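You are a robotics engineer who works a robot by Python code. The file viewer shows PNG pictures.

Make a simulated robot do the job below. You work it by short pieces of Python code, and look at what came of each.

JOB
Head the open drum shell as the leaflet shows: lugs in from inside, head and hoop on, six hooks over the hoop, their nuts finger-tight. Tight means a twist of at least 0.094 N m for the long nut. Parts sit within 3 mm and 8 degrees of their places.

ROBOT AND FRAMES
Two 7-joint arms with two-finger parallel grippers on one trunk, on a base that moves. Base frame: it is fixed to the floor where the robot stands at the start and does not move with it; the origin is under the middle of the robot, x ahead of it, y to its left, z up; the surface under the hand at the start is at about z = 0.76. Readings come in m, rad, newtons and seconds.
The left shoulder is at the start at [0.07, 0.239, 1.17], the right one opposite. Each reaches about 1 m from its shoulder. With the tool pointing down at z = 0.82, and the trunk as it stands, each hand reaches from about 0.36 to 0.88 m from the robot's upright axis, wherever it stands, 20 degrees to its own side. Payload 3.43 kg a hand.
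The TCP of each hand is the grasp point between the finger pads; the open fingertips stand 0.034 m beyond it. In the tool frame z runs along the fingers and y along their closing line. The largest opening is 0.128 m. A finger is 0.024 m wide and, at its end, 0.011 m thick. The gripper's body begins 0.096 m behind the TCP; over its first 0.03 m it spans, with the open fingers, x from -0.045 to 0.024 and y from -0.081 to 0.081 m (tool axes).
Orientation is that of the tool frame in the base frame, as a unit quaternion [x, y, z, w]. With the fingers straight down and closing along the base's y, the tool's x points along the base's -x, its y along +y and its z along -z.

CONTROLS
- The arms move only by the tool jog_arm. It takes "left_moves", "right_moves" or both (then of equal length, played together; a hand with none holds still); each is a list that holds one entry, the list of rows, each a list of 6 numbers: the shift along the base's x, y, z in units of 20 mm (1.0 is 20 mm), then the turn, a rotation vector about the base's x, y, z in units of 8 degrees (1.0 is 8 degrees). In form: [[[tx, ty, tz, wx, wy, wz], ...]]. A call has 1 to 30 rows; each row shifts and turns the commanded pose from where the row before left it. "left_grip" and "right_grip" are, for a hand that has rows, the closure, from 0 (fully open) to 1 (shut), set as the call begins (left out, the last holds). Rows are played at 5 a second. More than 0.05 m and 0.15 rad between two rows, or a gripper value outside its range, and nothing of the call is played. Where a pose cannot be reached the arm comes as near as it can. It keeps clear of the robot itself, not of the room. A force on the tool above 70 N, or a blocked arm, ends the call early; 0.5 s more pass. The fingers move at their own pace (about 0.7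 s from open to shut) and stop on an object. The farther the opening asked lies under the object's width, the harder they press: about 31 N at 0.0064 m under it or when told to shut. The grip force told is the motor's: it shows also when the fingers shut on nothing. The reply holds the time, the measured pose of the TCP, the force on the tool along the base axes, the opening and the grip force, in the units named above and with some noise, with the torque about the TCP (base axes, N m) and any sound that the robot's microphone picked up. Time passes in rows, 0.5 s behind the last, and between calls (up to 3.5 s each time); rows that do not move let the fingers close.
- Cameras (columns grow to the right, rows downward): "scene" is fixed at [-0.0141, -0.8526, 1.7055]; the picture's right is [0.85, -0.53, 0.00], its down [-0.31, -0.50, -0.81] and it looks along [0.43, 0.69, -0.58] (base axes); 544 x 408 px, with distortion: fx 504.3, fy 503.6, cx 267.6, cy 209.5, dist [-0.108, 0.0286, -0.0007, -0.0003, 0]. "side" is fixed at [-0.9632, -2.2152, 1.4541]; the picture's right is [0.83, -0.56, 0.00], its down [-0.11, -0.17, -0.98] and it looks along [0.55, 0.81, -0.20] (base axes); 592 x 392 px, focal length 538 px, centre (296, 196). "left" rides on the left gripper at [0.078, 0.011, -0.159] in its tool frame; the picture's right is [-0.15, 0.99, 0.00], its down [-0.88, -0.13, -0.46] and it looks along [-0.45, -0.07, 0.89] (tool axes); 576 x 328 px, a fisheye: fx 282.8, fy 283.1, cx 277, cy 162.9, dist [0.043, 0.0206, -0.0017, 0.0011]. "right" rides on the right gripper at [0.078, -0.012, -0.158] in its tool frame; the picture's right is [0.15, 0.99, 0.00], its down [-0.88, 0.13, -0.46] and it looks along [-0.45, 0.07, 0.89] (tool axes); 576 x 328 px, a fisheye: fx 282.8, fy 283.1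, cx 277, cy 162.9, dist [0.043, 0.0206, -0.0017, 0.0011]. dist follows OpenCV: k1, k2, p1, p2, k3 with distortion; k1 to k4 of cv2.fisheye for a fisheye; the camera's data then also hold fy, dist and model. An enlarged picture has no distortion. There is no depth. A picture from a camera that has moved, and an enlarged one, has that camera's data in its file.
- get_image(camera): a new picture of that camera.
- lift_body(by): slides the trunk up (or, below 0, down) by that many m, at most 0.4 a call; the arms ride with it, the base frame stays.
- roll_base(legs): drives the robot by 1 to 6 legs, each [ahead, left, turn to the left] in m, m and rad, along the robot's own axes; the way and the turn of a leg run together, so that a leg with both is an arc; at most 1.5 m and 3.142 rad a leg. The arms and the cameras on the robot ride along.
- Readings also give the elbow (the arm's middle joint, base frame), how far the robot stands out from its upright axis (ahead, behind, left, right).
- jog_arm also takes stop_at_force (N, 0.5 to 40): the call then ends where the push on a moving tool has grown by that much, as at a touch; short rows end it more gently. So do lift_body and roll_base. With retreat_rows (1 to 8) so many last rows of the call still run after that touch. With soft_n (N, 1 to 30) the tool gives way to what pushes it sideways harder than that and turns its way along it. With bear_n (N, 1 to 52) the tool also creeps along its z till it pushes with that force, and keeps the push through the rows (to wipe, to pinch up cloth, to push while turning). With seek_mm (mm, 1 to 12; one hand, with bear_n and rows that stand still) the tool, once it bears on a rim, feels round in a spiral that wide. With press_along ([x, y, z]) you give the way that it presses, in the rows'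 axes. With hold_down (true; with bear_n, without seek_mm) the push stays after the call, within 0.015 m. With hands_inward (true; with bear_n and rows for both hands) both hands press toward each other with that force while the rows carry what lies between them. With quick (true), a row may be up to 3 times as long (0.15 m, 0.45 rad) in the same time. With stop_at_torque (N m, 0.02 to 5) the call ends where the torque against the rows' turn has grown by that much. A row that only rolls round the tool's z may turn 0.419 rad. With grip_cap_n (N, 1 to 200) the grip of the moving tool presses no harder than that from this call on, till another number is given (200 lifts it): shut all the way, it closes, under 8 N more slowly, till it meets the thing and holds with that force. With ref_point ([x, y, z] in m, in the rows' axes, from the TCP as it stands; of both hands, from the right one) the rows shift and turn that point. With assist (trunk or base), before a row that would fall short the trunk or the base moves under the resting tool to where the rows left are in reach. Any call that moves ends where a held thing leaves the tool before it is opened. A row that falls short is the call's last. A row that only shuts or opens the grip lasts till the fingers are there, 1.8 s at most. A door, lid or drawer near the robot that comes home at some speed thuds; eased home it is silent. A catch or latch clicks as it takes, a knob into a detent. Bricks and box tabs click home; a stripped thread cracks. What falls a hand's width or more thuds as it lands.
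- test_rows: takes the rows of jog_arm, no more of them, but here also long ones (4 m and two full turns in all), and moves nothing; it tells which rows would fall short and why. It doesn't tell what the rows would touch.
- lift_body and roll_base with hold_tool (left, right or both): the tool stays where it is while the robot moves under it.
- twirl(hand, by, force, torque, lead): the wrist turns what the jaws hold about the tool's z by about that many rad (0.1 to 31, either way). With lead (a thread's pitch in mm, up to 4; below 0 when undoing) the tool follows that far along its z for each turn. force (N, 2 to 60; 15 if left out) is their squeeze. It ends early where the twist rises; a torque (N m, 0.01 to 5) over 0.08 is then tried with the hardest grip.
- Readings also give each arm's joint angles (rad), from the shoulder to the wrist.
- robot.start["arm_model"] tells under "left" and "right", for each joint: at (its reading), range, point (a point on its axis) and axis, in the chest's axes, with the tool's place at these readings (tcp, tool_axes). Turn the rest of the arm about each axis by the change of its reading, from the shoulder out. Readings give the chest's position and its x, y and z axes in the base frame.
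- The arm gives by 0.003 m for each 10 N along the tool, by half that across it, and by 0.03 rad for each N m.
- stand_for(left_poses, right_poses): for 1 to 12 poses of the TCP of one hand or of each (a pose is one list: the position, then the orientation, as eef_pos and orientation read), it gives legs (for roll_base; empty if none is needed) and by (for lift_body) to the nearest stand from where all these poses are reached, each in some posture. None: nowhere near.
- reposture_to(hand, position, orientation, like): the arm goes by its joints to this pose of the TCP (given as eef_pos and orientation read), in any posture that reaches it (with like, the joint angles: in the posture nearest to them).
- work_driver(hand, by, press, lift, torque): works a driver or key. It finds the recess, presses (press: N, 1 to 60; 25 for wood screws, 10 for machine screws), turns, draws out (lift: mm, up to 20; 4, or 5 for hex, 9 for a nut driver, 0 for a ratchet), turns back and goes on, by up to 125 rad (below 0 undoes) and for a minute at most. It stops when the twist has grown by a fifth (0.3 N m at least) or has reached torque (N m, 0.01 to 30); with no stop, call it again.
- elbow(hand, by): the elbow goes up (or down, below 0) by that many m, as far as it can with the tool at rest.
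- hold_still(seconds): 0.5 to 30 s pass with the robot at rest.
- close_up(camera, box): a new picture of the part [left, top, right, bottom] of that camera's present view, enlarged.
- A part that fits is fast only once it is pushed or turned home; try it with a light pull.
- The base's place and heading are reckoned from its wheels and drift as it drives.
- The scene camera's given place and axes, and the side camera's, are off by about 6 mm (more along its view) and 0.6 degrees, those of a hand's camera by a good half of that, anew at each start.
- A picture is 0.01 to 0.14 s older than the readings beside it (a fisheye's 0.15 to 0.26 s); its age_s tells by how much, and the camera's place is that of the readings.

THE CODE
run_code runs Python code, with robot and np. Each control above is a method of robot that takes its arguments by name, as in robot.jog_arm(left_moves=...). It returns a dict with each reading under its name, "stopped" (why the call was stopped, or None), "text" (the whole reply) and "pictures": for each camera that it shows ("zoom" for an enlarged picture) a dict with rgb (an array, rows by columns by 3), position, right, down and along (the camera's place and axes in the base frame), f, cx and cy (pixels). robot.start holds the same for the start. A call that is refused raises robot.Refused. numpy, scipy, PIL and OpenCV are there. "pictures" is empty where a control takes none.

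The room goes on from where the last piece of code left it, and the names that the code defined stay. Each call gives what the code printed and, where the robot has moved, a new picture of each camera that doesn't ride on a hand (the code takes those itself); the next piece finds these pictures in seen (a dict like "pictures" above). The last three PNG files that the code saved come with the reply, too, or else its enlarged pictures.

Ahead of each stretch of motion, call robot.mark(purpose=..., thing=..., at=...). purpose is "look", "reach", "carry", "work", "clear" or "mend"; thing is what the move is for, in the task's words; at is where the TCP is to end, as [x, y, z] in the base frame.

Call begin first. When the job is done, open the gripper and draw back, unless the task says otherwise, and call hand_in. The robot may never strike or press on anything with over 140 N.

Request:
begin()

```text
The code runs in /workdir/runs/start0.
clock: 0.0
left_eef_pos: [0.3858, 0.5952, 1.0582]
left_orientation: [0.0, 1.0, -0.001, 0.0]
left_ft_force: [0.5, 0.7, -0.1]
left_ft_torque: [0.03, 0.0, 0.01]
left_gripper_width: 0.1278
left_gripper_force: 0.2
left_joint angles: [0.422, 1.885, -0.34, 1.951, 1.871, -1.553, 0.262]
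left_elbow: [0.0475, 0.6498, 1.295]
right_eef_pos: [0.4417, 0.0098, 1.0997]
right_orientation: [0.0, 1.0, -0.001, -0.001]
right_ft_force: [-0.7, 0.6, 0.4]
right_ft_torque: [0.04, 0.05, -0.01]
right_gripper_width: 0.1281
right_gripper_force: 0.0
right_joint angles: [1.662, 0.222, -1.183, 2.0, -1.311, 1.899, -1.302]
right_elbow: [0.4938, -0.3059, 1.2221]
trunk travel left (down, up): [-0.65, 0.29]
robot x, y, heading: [-0.0029, -0.001, 0.001]
stands out: [0.566, 0.299, 0.729, 0.377]
chest position: [0.0044, 0.0031, 1.1696]
chest axes: [[1.0, 0.0, -0.003], [0.0, 1.0, -0.0021], [0.003, 0.0021, 1.0]]
at 0 s; pictures: scene, side
```

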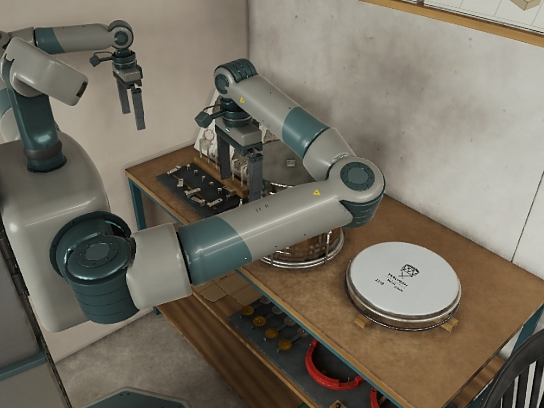

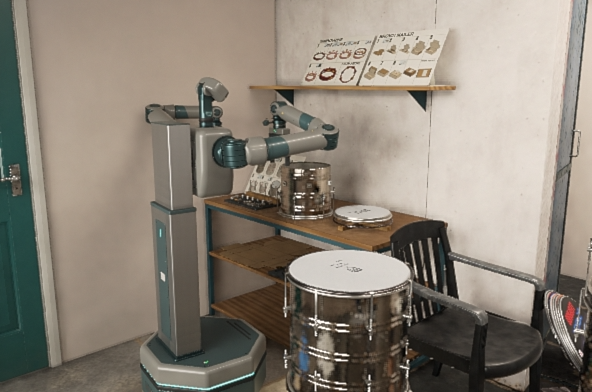

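```python
from PIL import Image
import os
def save(p,name):
    Image.fromarray(np.asarray(p['rgb']).astype(np.uint8)).save(name)
print(robot.start.keys())
r=robot.get_image(camera='left'); print(r.keys()); print({k:v for k,v in r['pictures']['left'].items() if k!='rgb'})
save(r['pictures']['left'],'l.png')
r=robot.get_image(camera='right'); save(r['pictures']['right'],'r.png')
r=robot.close_up(camera='scene',box=[140,100,300,230]); save(r['pictures']['zoom'],'z.png')
print({k:v for k,v in r['pictures']['zoom'].items() if k!='rgb'})
print(robot.start['arm_model'])
```

```text
dict_keys(['stopped', 'text', 'clock', 'left_eef_pos', 'left_orientation', 'left_ft_force', 'left_ft_torque', 'left_gripper_width', 'left_gripper_force', 'left_joint angles', 'left_elbow', 'right_eef_pos', 'right_orientation', 'right_ft_force', 'right_ft_torque', 'right_gripper_width', 'right_gripper_force', 'right_joint angles', 'right_elbow', 'trunk travel left (down, up)', 'robot x, y, heading', 'stands out', 'chest position', 'chest axes', 'pictures', 'arm_model'])
dict_keys(['stopped', 'text', 'taken', 'pictures'])
{'position': array([0.3087, 0.608 , 1.2177]), 'right': array([ 0.1456,  0.9893, -0.0028]), 'down': array([ 0.8811, -0.1284,  0.4554]), 'along': array([ 0.4501, -0.0687, -0.8903]), 'f': 282.8, 'cx': 277.0, 'cy': 162.9, 'fy': 283.1, 'dist': array([ 0.043 ,  0.0206, -0.0017,  0.0011]), 'model': 'fisheye', 'age_s': 0.201}
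{'position': array([-0.0141, -0.8526,  1.7055]), 'right': array([ 0.8506, -0.5258,  0.    ]), 'down': array([-0.3073, -0.4972, -0.8114]), 'along': array([ 0.4266,  0.6902, -0.5845]), 'f': 1569.5, 'cx': 422.1, 'cy': 344.9, 'age_s': 0.135}
{'left': {'at': [0.42202, 1.88478, -0.34086, 1.95128, 1.87152, -1.55264, 0.26093], 'range': [[-1.15192, 2.96706], [-0.40143, 2.56563], [-2.56563, 2.56563], [0.03491, 2.51327], [-2.86234, 2.86234], [-2.00713, 2.00713], [-3.00197, 3.00197]], 'point': [[0.0665, 0.1609, 0.0009], [0.0665, 0.237, 0.0011], [0.0501, 0.3592, 0.0375], [0.0443, 0.6476, 0.1257], [0.1565, 0.6499, 0.1341], [0.3776, 0.591, 0.131], [0.3779, 0.5911, 0.076]], 'axis': [[0.0, -1.0, -0.0021], [0.9111, -0.0009, 0.4123], [0.1273, -0.9505, -0.2834], [0.065, 0.2931, -0.9539], [-0.9662, 0.2573, 0.0133], [-0.2574, -0.9663, -0.0038], [-0.0057, -0.0025, 1.0]], 'slides': [False, False, False, False, False, False, False], 'tcp': [0.379, 0.5916, -0.105], 'tool_axes': [[-1.0, -0.0006, -0.0057], [-0.0006, 1.0, 0.0025], [0.0057, 0.0025, -1.0]]}, 'right': {'at': [1.6612, 0.22183, -1.18333, 2.00102, -1.31144, 1.89822, -1.30254], 'range': [[-1.15192, 2.96706], [-0.40143, 2.56563], [-2.56563, 2.56563], [0.03491, 2.51327], [-2.86234, 2.86234], [-2.00713, 2.00713], [-3.00197, 3.00197]], 'point': [[0.0665, -0.1657, 0.0002], [0.0665, -0.2419, 0.0001], [0.1913, -0.2702, 0.0117], [0.4881, -0.3068, 0.0518], [0.4919, -0.2028, 0.0947], [0.4341, 0.0059, 0.1686], [0.4344, 0.0061, 0.1136]], 'axis': [[0.0, -1.0, -0.0021], [0.0932, 0.0021, -0.9956], [0.9712, -0.2203, 0.0905], [-0.1691, -0.3705, 0.9133], [-0.2526, 0.912, 0.3232], [-0.9642, -0.2652, -0.0053], [0.0047, 0.0031, -1.0]], 'slides': [False, False, False, False, False, False, False], 'tcp': [0.4352, 0.0067, -0.0674], 'tool_axes': [[-1.0, -0.0002, -0.0047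], [-0.0002, 1.0, 0.0031], [0.0047, 0.0031, -1.0]]}}
at 0 s; pictures: l.png, r.png, z.png
```

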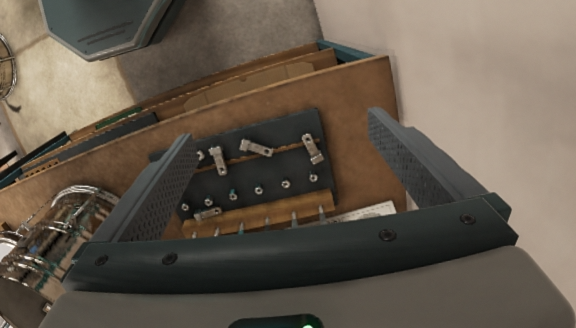

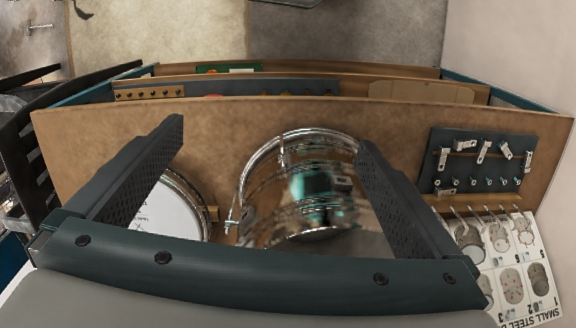

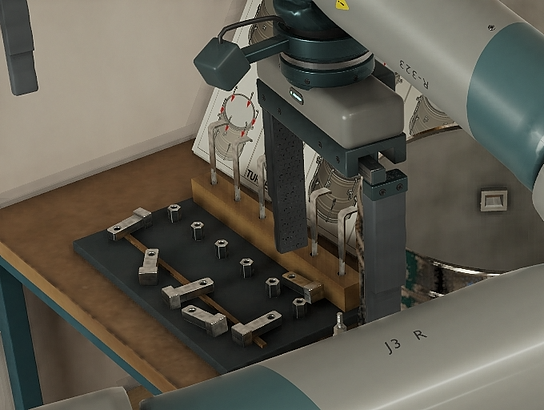

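```python
def zoom(cam,box,name=None):
    r=robot.close_up(camera=cam,box=box); p=r['pictures']['zoom']
    if name: save(p,name)
    return p
p=zoom('right',[440,200,560,328],'a.png'); print(p['rgb'].shape)
im=Image.open('a.png').rotate(180); im=im.resize((im.width*2,im.height*2),Image.LANCZOS); im.save('a.png')
p=zoom('side',[230,140,340,230],'b.png')
p=zoom('right',[410,115,550,215],'c.png')
```

```text
(576, 576, 3)
at 0 s; pictures: a.png, b.png, c.png
```

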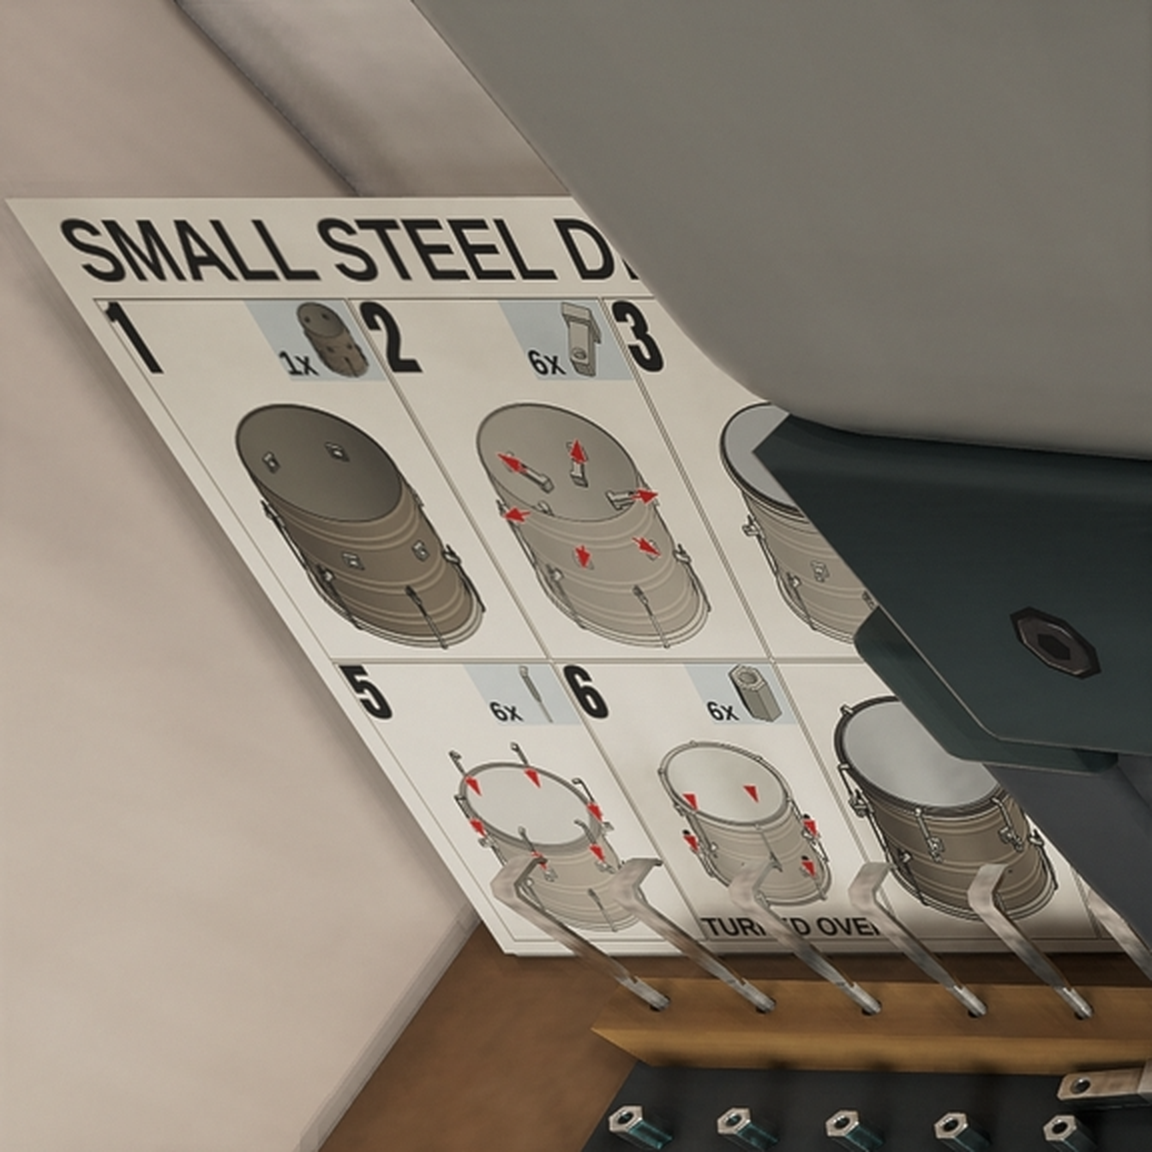

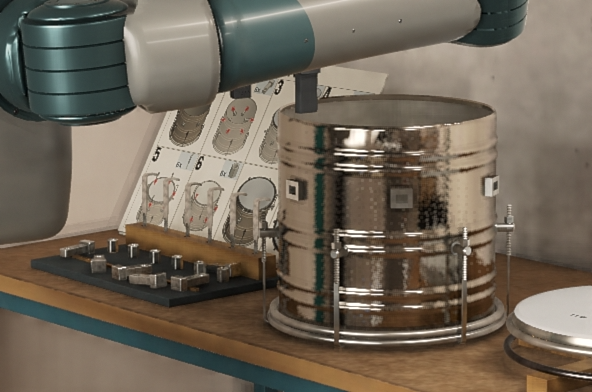

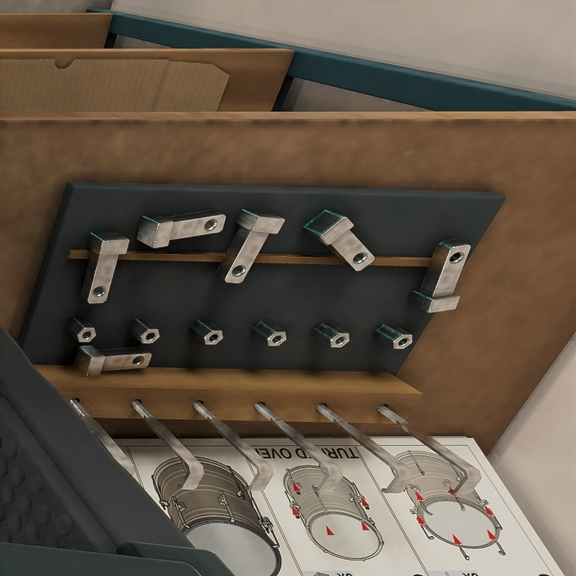

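```python
def zr(cam,box,name,rot=180,s=2):
    p=zoom(cam,box)
    im=Image.fromarray(p['rgb']).rotate(rot); im=im.resize((int(im.width*s),int(im.height*s)),Image.LANCZOS); im.save(name); return p
zr('right',[450,205,520,265],'a.png')
zr('right',[480,255,550,325],'b.png')
zr('side',[250,155,300,205],'c.png',0)
```

```text
at 0 s; pictures: a.png, b.png, c.png
```

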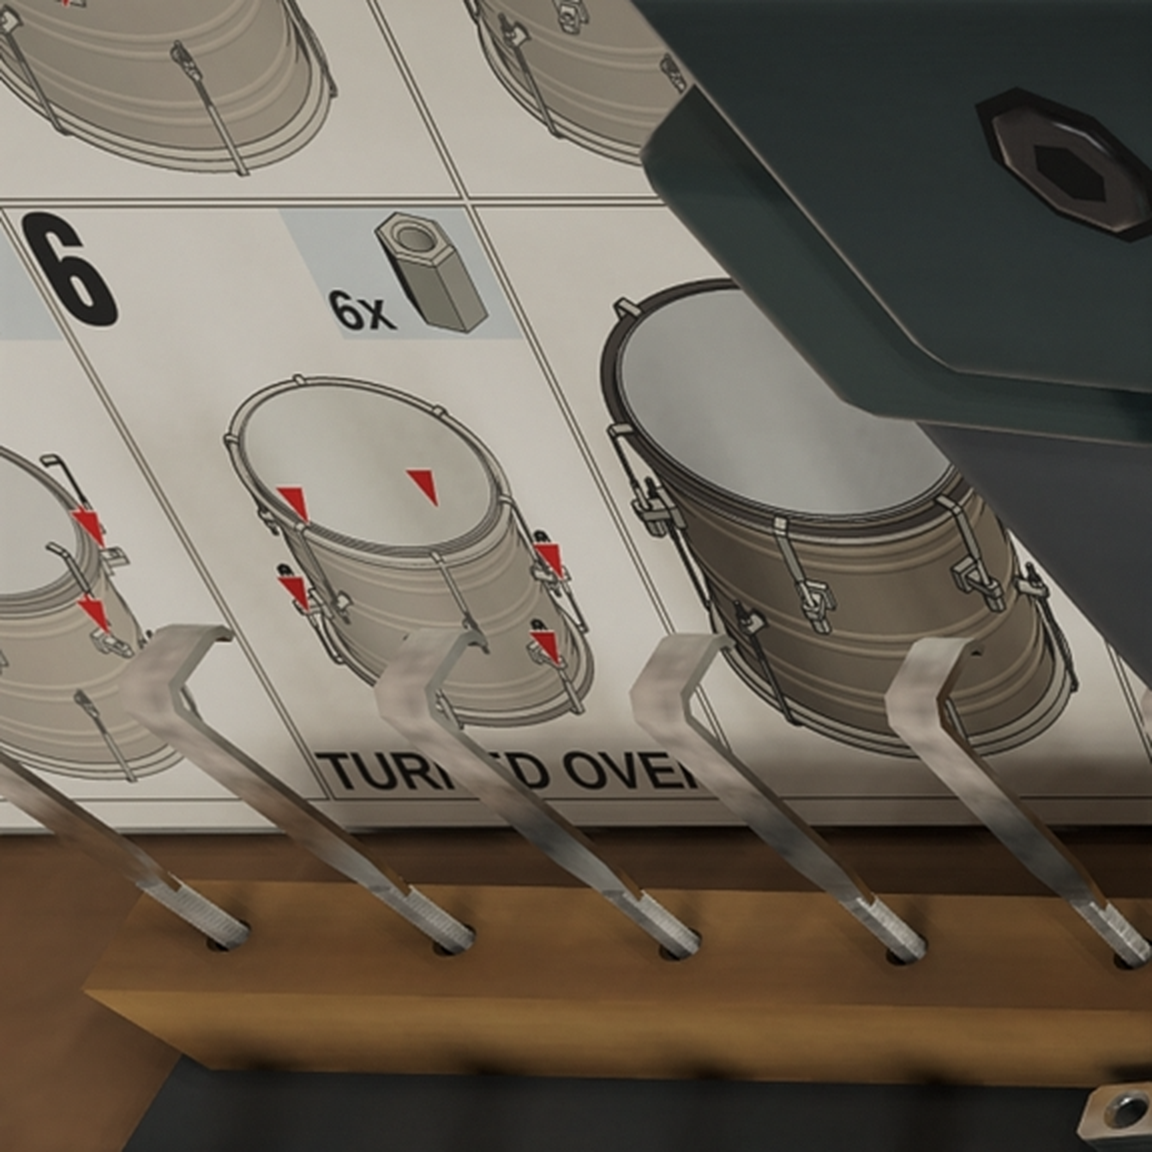

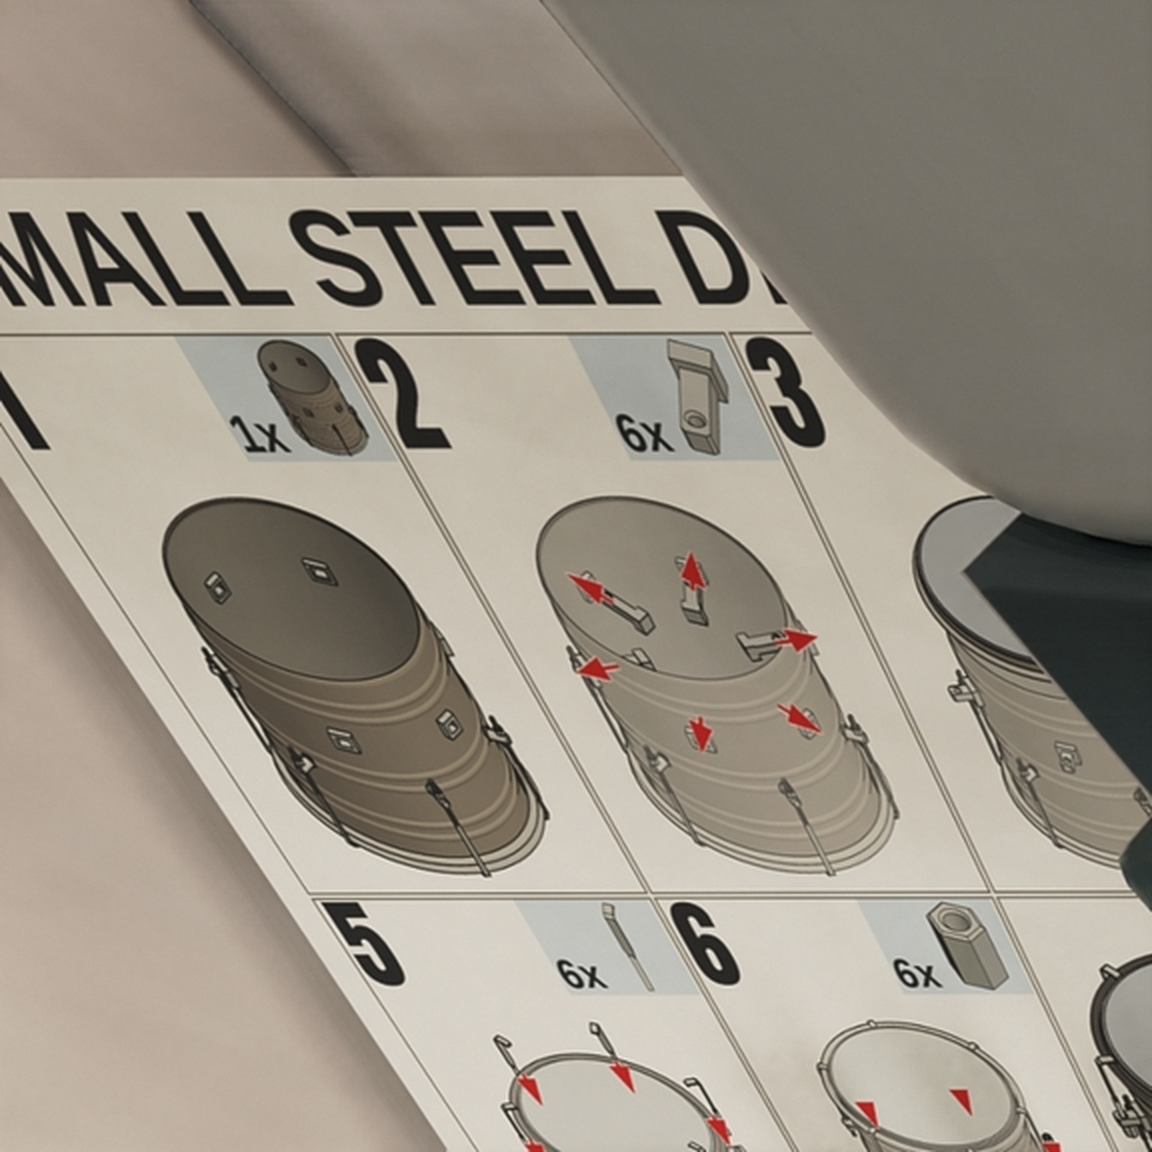

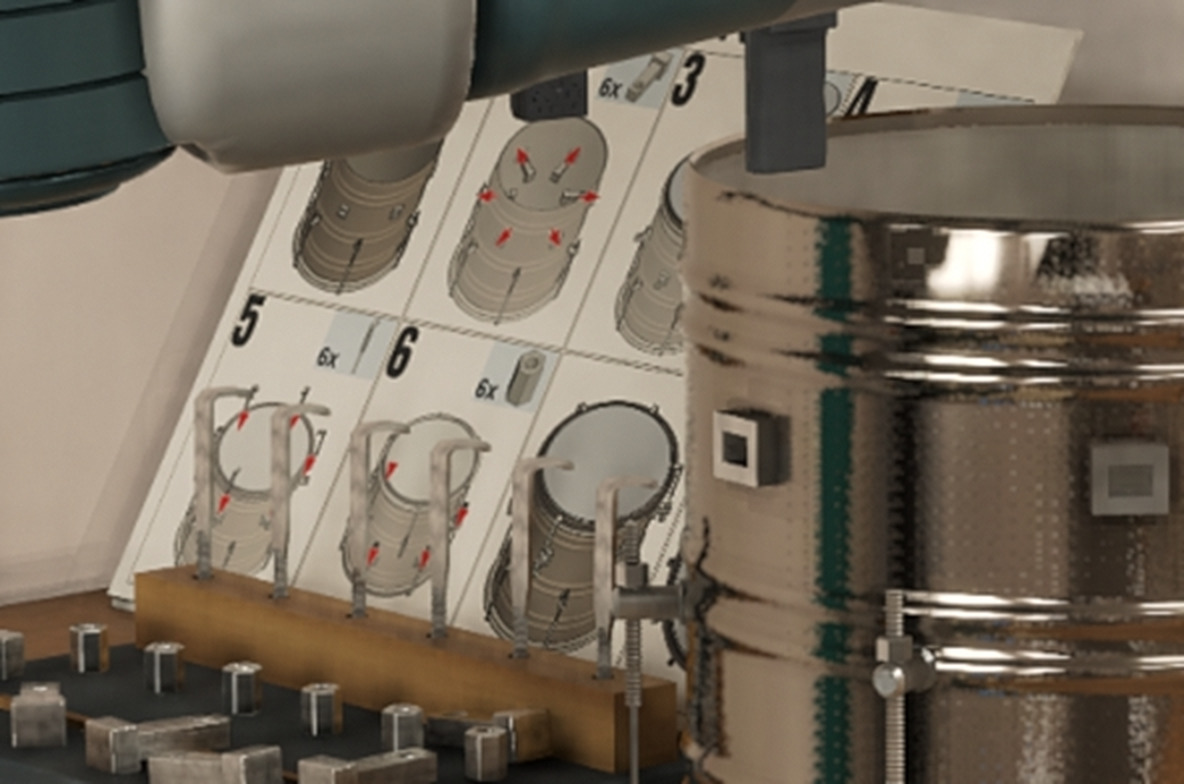

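```python
import cv2, time
from scipy.spatial.transform import Rotation as Rot
from scipy.optimize import least_squares
from PIL import ImageDraw
np.set_printoptions(precision=4,suppress=True,linewidth=150)
def camR(p): return np.array([p['right'],p['down'],p['along']],float)
def ray(p,u,v):
    f=p['f'];fy=p.get('fy',f)
    K=np.array([[f,0,p['cx']],[0,fy,p['cy']],[0,0,1.]])
    pt=np.array([[[u,v]]],float)
    if p.get('model')=='fisheye': xy=cv2.fisheye.undistortPoints(pt,K,np.array(p['dist'],float))[0,0]
    elif 'dist' in p and p['dist'] is not None: xy=cv2.undistortPoints(pt,K,np.array(p['dist'],float))[0,0]
    else: xy=np.array([(u-p['cx'])/f,(v-p['cy'])/fy])
    d=camR(p).T@np.array([xy[0],xy[1],1.]); return np.array(p['position'],float),d/np.linalg.norm(d)
def proj(p,X):
    X=np.atleast_2d(np.array(X,float)); c=(X-np.array(p['position']))@camR(p).T
    f=p['f'];fy=p.get('fy',f)
    K=np.array([[f,0,p['cx']],[0,fy,p['cy']],[0,0,1.]])
    if p.get('model')=='fisheye':
        return cv2.fisheye.projectPoints(c.reshape(-1,1,3),np.zeros(3),np.zeros(3),K,np.array(p['dist'],float))[0].reshape(-1,2)
    if 'dist' in p and p['dist'] is not None:
        return cv2.projectPoints(c,np.zeros(3),np.zeros(3),K,np.array(p['dist'],float))[0].reshape(-1,2)
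    return np.c_[f*c[:,0]/c[:,2]+p['cx'],fy*c[:,1]/c[:,2]+p['cy']]
def onz(p,u,v,z):
    o,d=ray(p,u,v); return o+d*(z-o[2])/d[2]
def tri(obs):
    A=np.zeros((3,3));b=np.zeros(3);rs=[]
    for p,u,v in obs:
        o,d=ray(p,u,v);M=np.eye(3)-np.outer(d,d);A+=M;b+=M@o;rs.append((o,M))
    X=np.linalg.solve(A,b); return X,[round(float(np.linalg.norm(M@(X-o))),4) for o,M in rs]
def show(p,name,s=2,grid=None,pts=None,lines=None,gain=1.0):
    a=np.asarray(p['rgb']).astype(float)
    if gain!=1: a=255*(a/255)**(1/gain)
    im=Image.fromarray(np.clip(a,0,255).astype(np.uint8)); im=im.resize((int(im.width*s),int(im.height*s)),Image.BICUBIC)
    d=ImageDraw.Draw(im)
    if pts is not None:
        for (u,v) in proj(p,pts):
            u=(u+.5)*s-.5;v=(v+.5)*s-.5
            d.line([u-4,v,u+4,v],fill=(255,0,0));d.line([u,v-4,u,v+4],fill=(255,0,0))
    if lines is not None:
        for L in lines:
            uv=(proj(p,L)+.5)*s-.5
            d.line([tuple(x) for x in uv],fill=(0,255,0))
    im.save(name)
Z={}
Z['side_shell']=zoom('side',[272,155,344,227]); show(Z['side_shell'],'a.png')
Z['side_head']=zoom('side',[328,190,400,238]); show(Z['side_head'],'b.png')
Z['scene_head']=zoom('scene',[335,230,475,345]); show(Z['scene_head'],'c.png')
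for k in Z: print(k,Z[k]['rgb'].shape,Z[k]['f'])
```

```text
side_shell (392, 592, 3) 2931.9
side_head (392, 592, 3) 4397.8
scene_head (410, 544, 3) 1737.9
at 0 s; pictures: a.png, b.png, c.png
```

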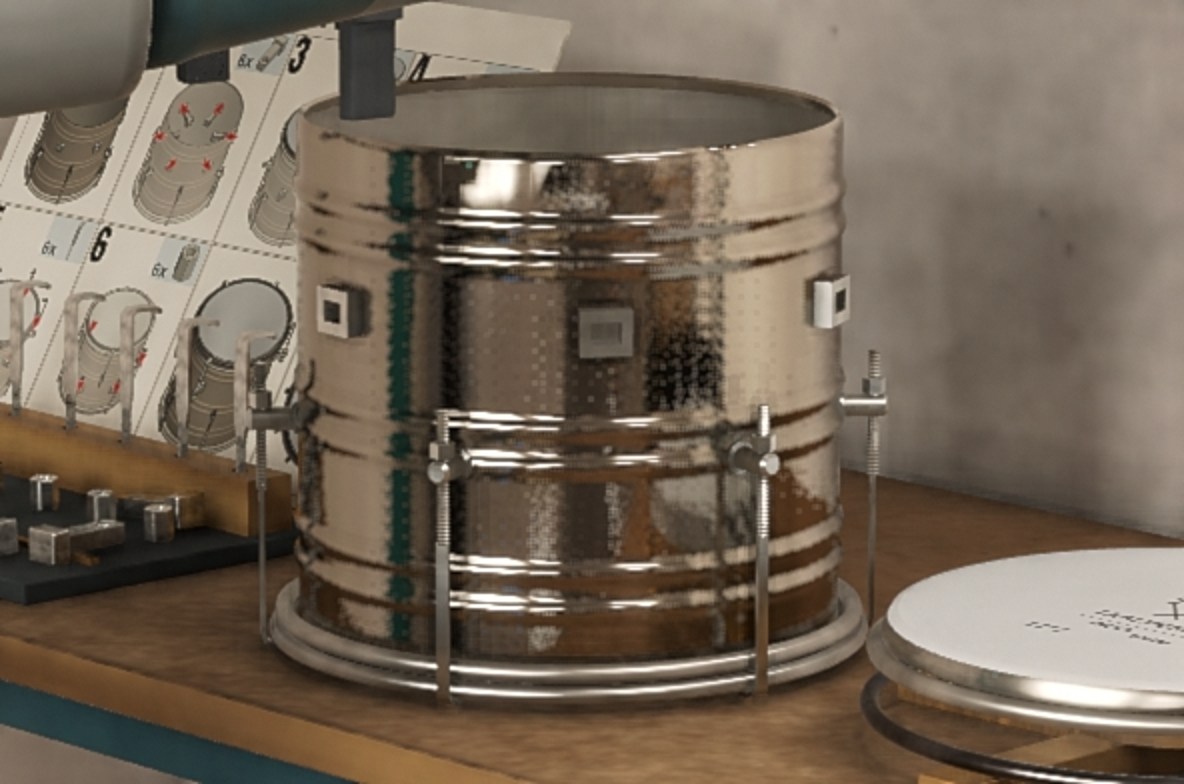

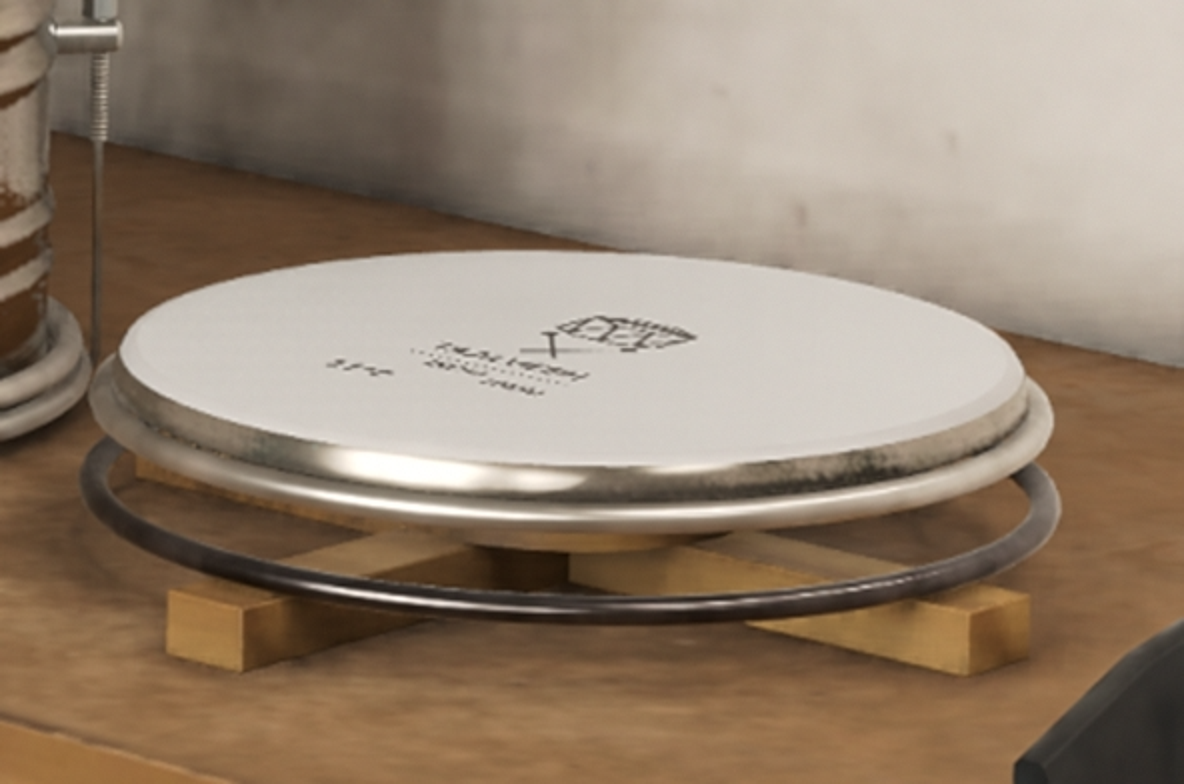

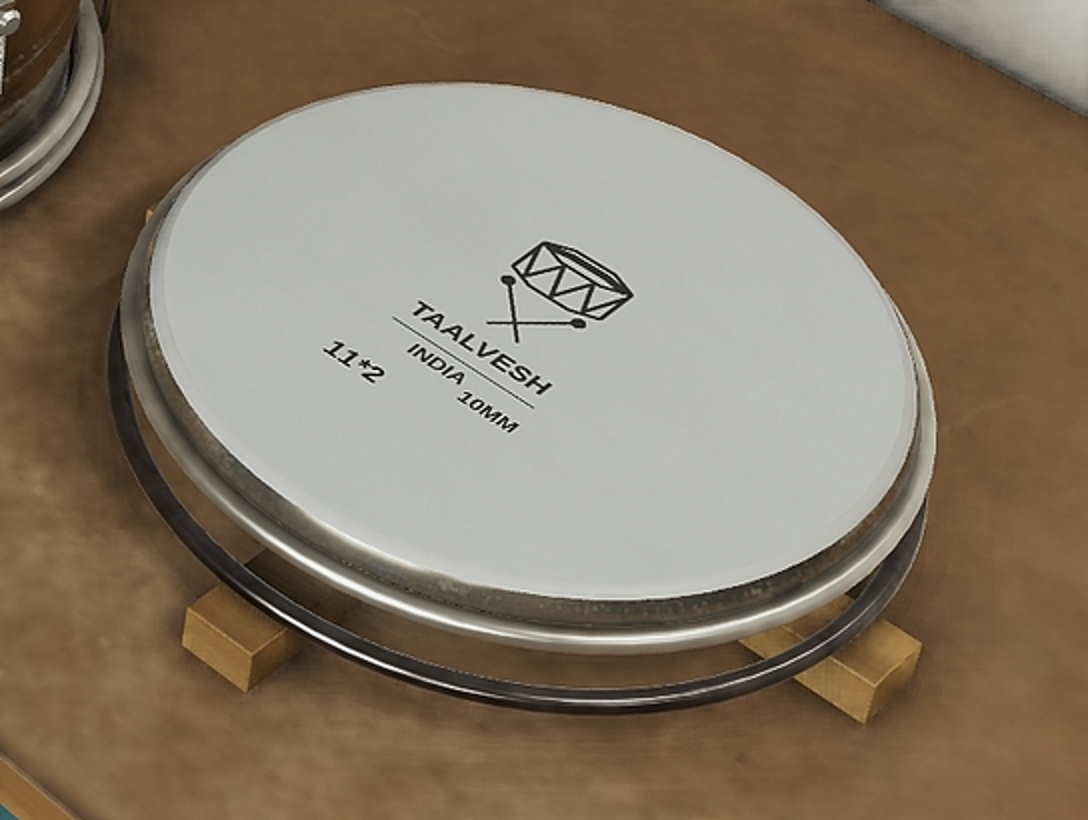

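```python
Z['r_shell']=zoom('right',[215,120,385,260]); show(Z['r_shell'],'a.png',gain=1.3)
Z['scene_mat']=zoom('scene',[150,140,250,225]); show(Z['scene_mat'],'b.png',gain=1.3)
Z['l_mat']=zoom('left',[170,100,345,240]); show(Z['l_mat'],'c.png',gain=1.3)
for k in Z: print(k,Z[k]['rgb'].shape,Z[k]['f'])
```

```text
side_shell (392, 592, 3) 2931.9
side_head (392, 592, 3) 4397.8
scene_head (410, 544, 3) 1737.9
r_shell (576, 576, 3) 895.3
scene_mat (410, 544, 3) 2409.8
l_mat (576, 576, 3) 881.8
at 0 s; pictures: a.png, b.png, c.png
```

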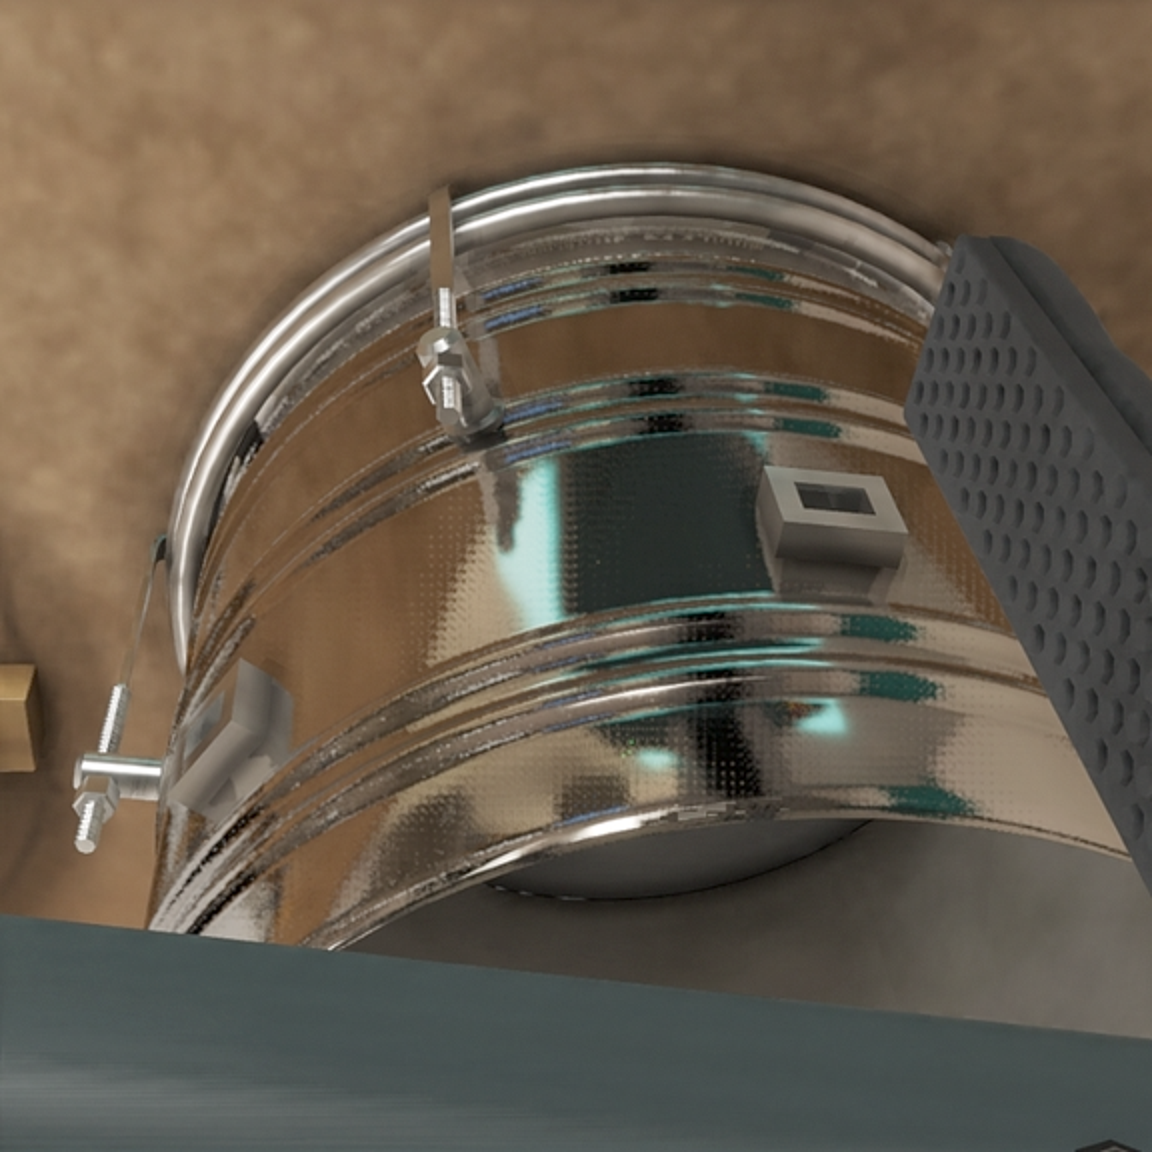

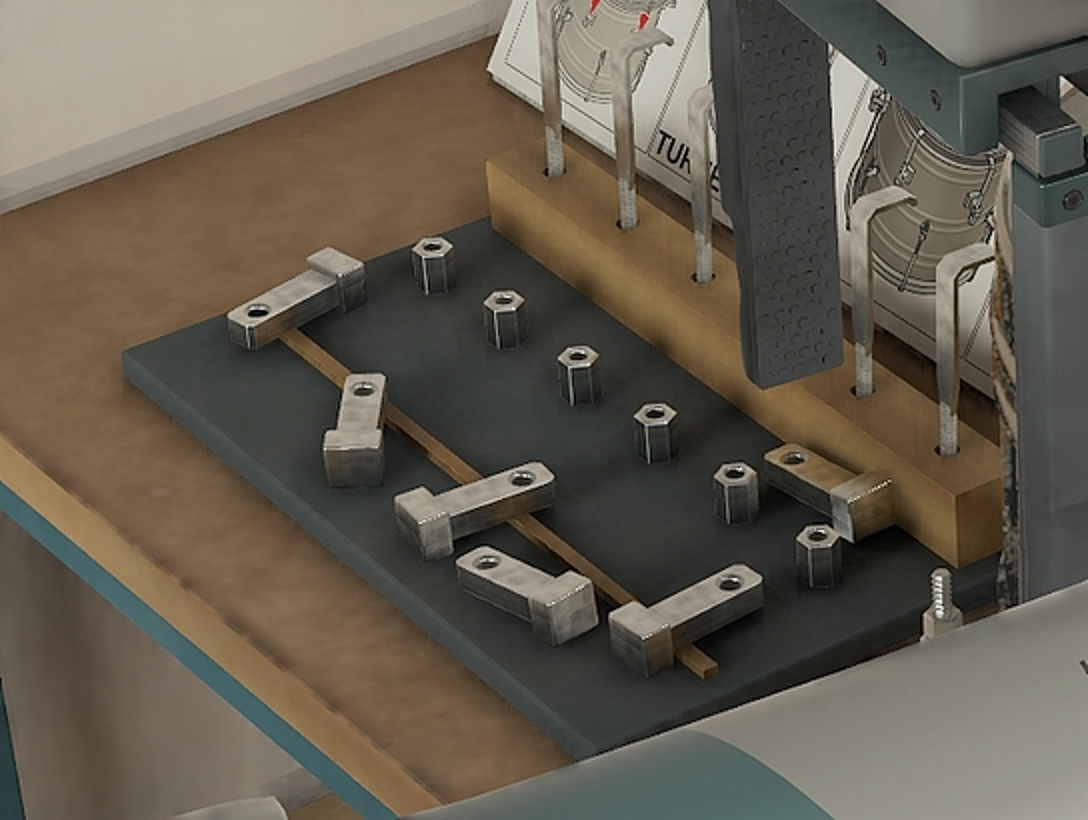

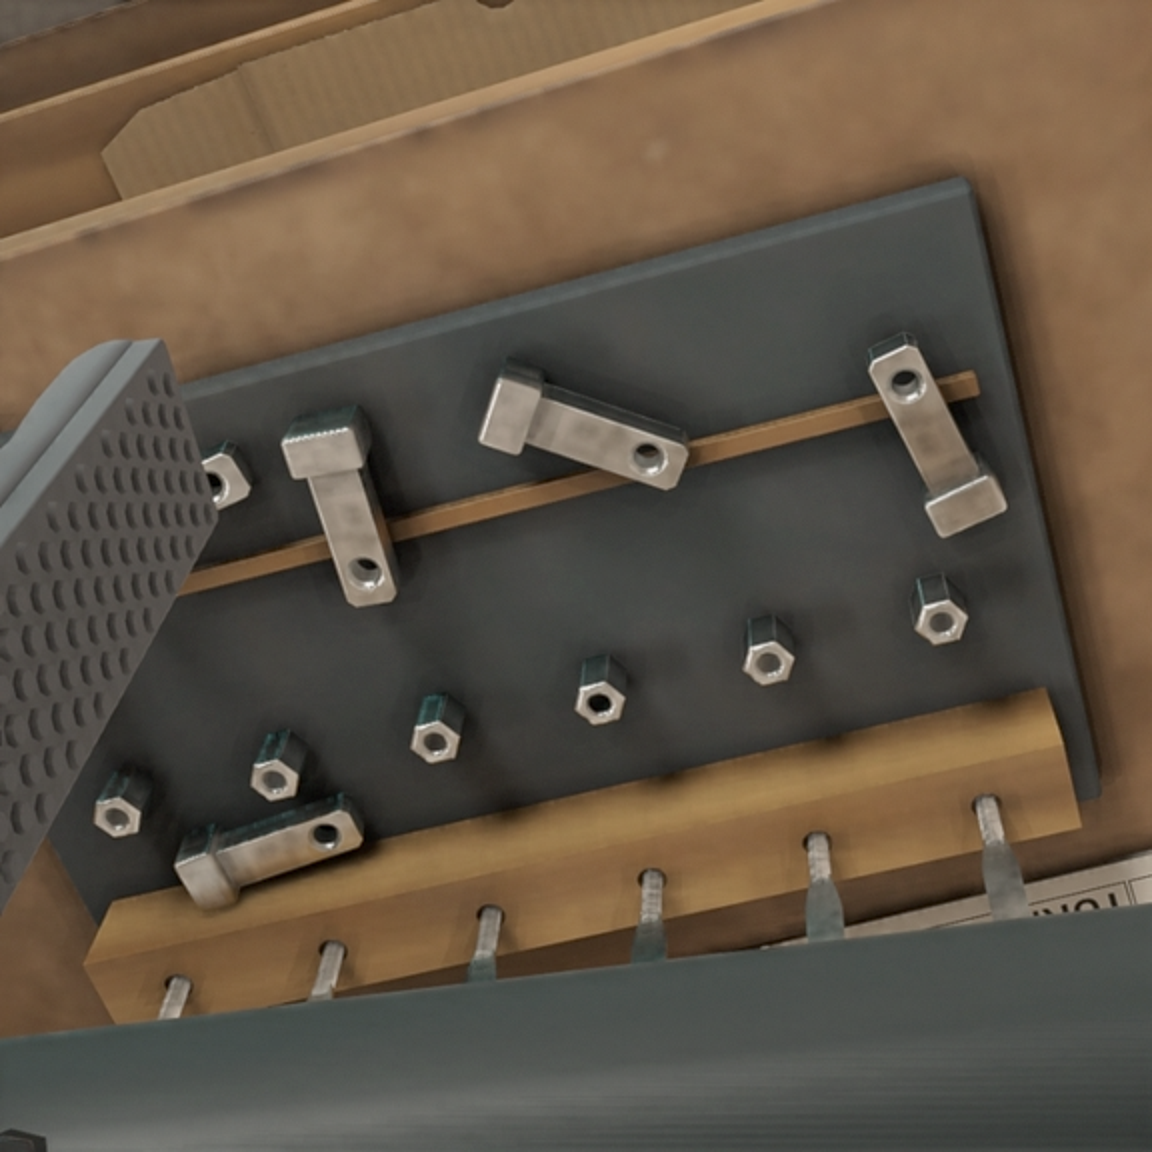

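```python
Z['r_mat']=zoom('right',[420,120,540,220]); show(Z['r_mat'],'a.png',gain=1.3)
Z['side_mat']=zoom('side',[222,180,288,224]); show(Z['side_mat'],'b.png',gain=1.3)
Z['scene_shell']=zoom('scene',[235,125,365,280]); show(Z['scene_shell'],'c.png',gain=1.3)
for k in Z: print(k,Z[k]['rgb'].shape,Z[k]['f'])
```

```text
side_shell (392, 592, 3) 2931.9
side_head (392, 592, 3) 4397.8
scene_head (410, 544, 3) 1737.9
r_shell (576, 576, 3) 895.3
scene_mat (410, 544, 3) 2409.8
l_mat (576, 576, 3) 881.8
r_mat (576, 576, 3) 818.0
side_mat (392, 592, 3) 4797.6
scene_shell (410, 544, 3) 1322.0
at 0 s; pictures: a.png, b.png, c.png
```

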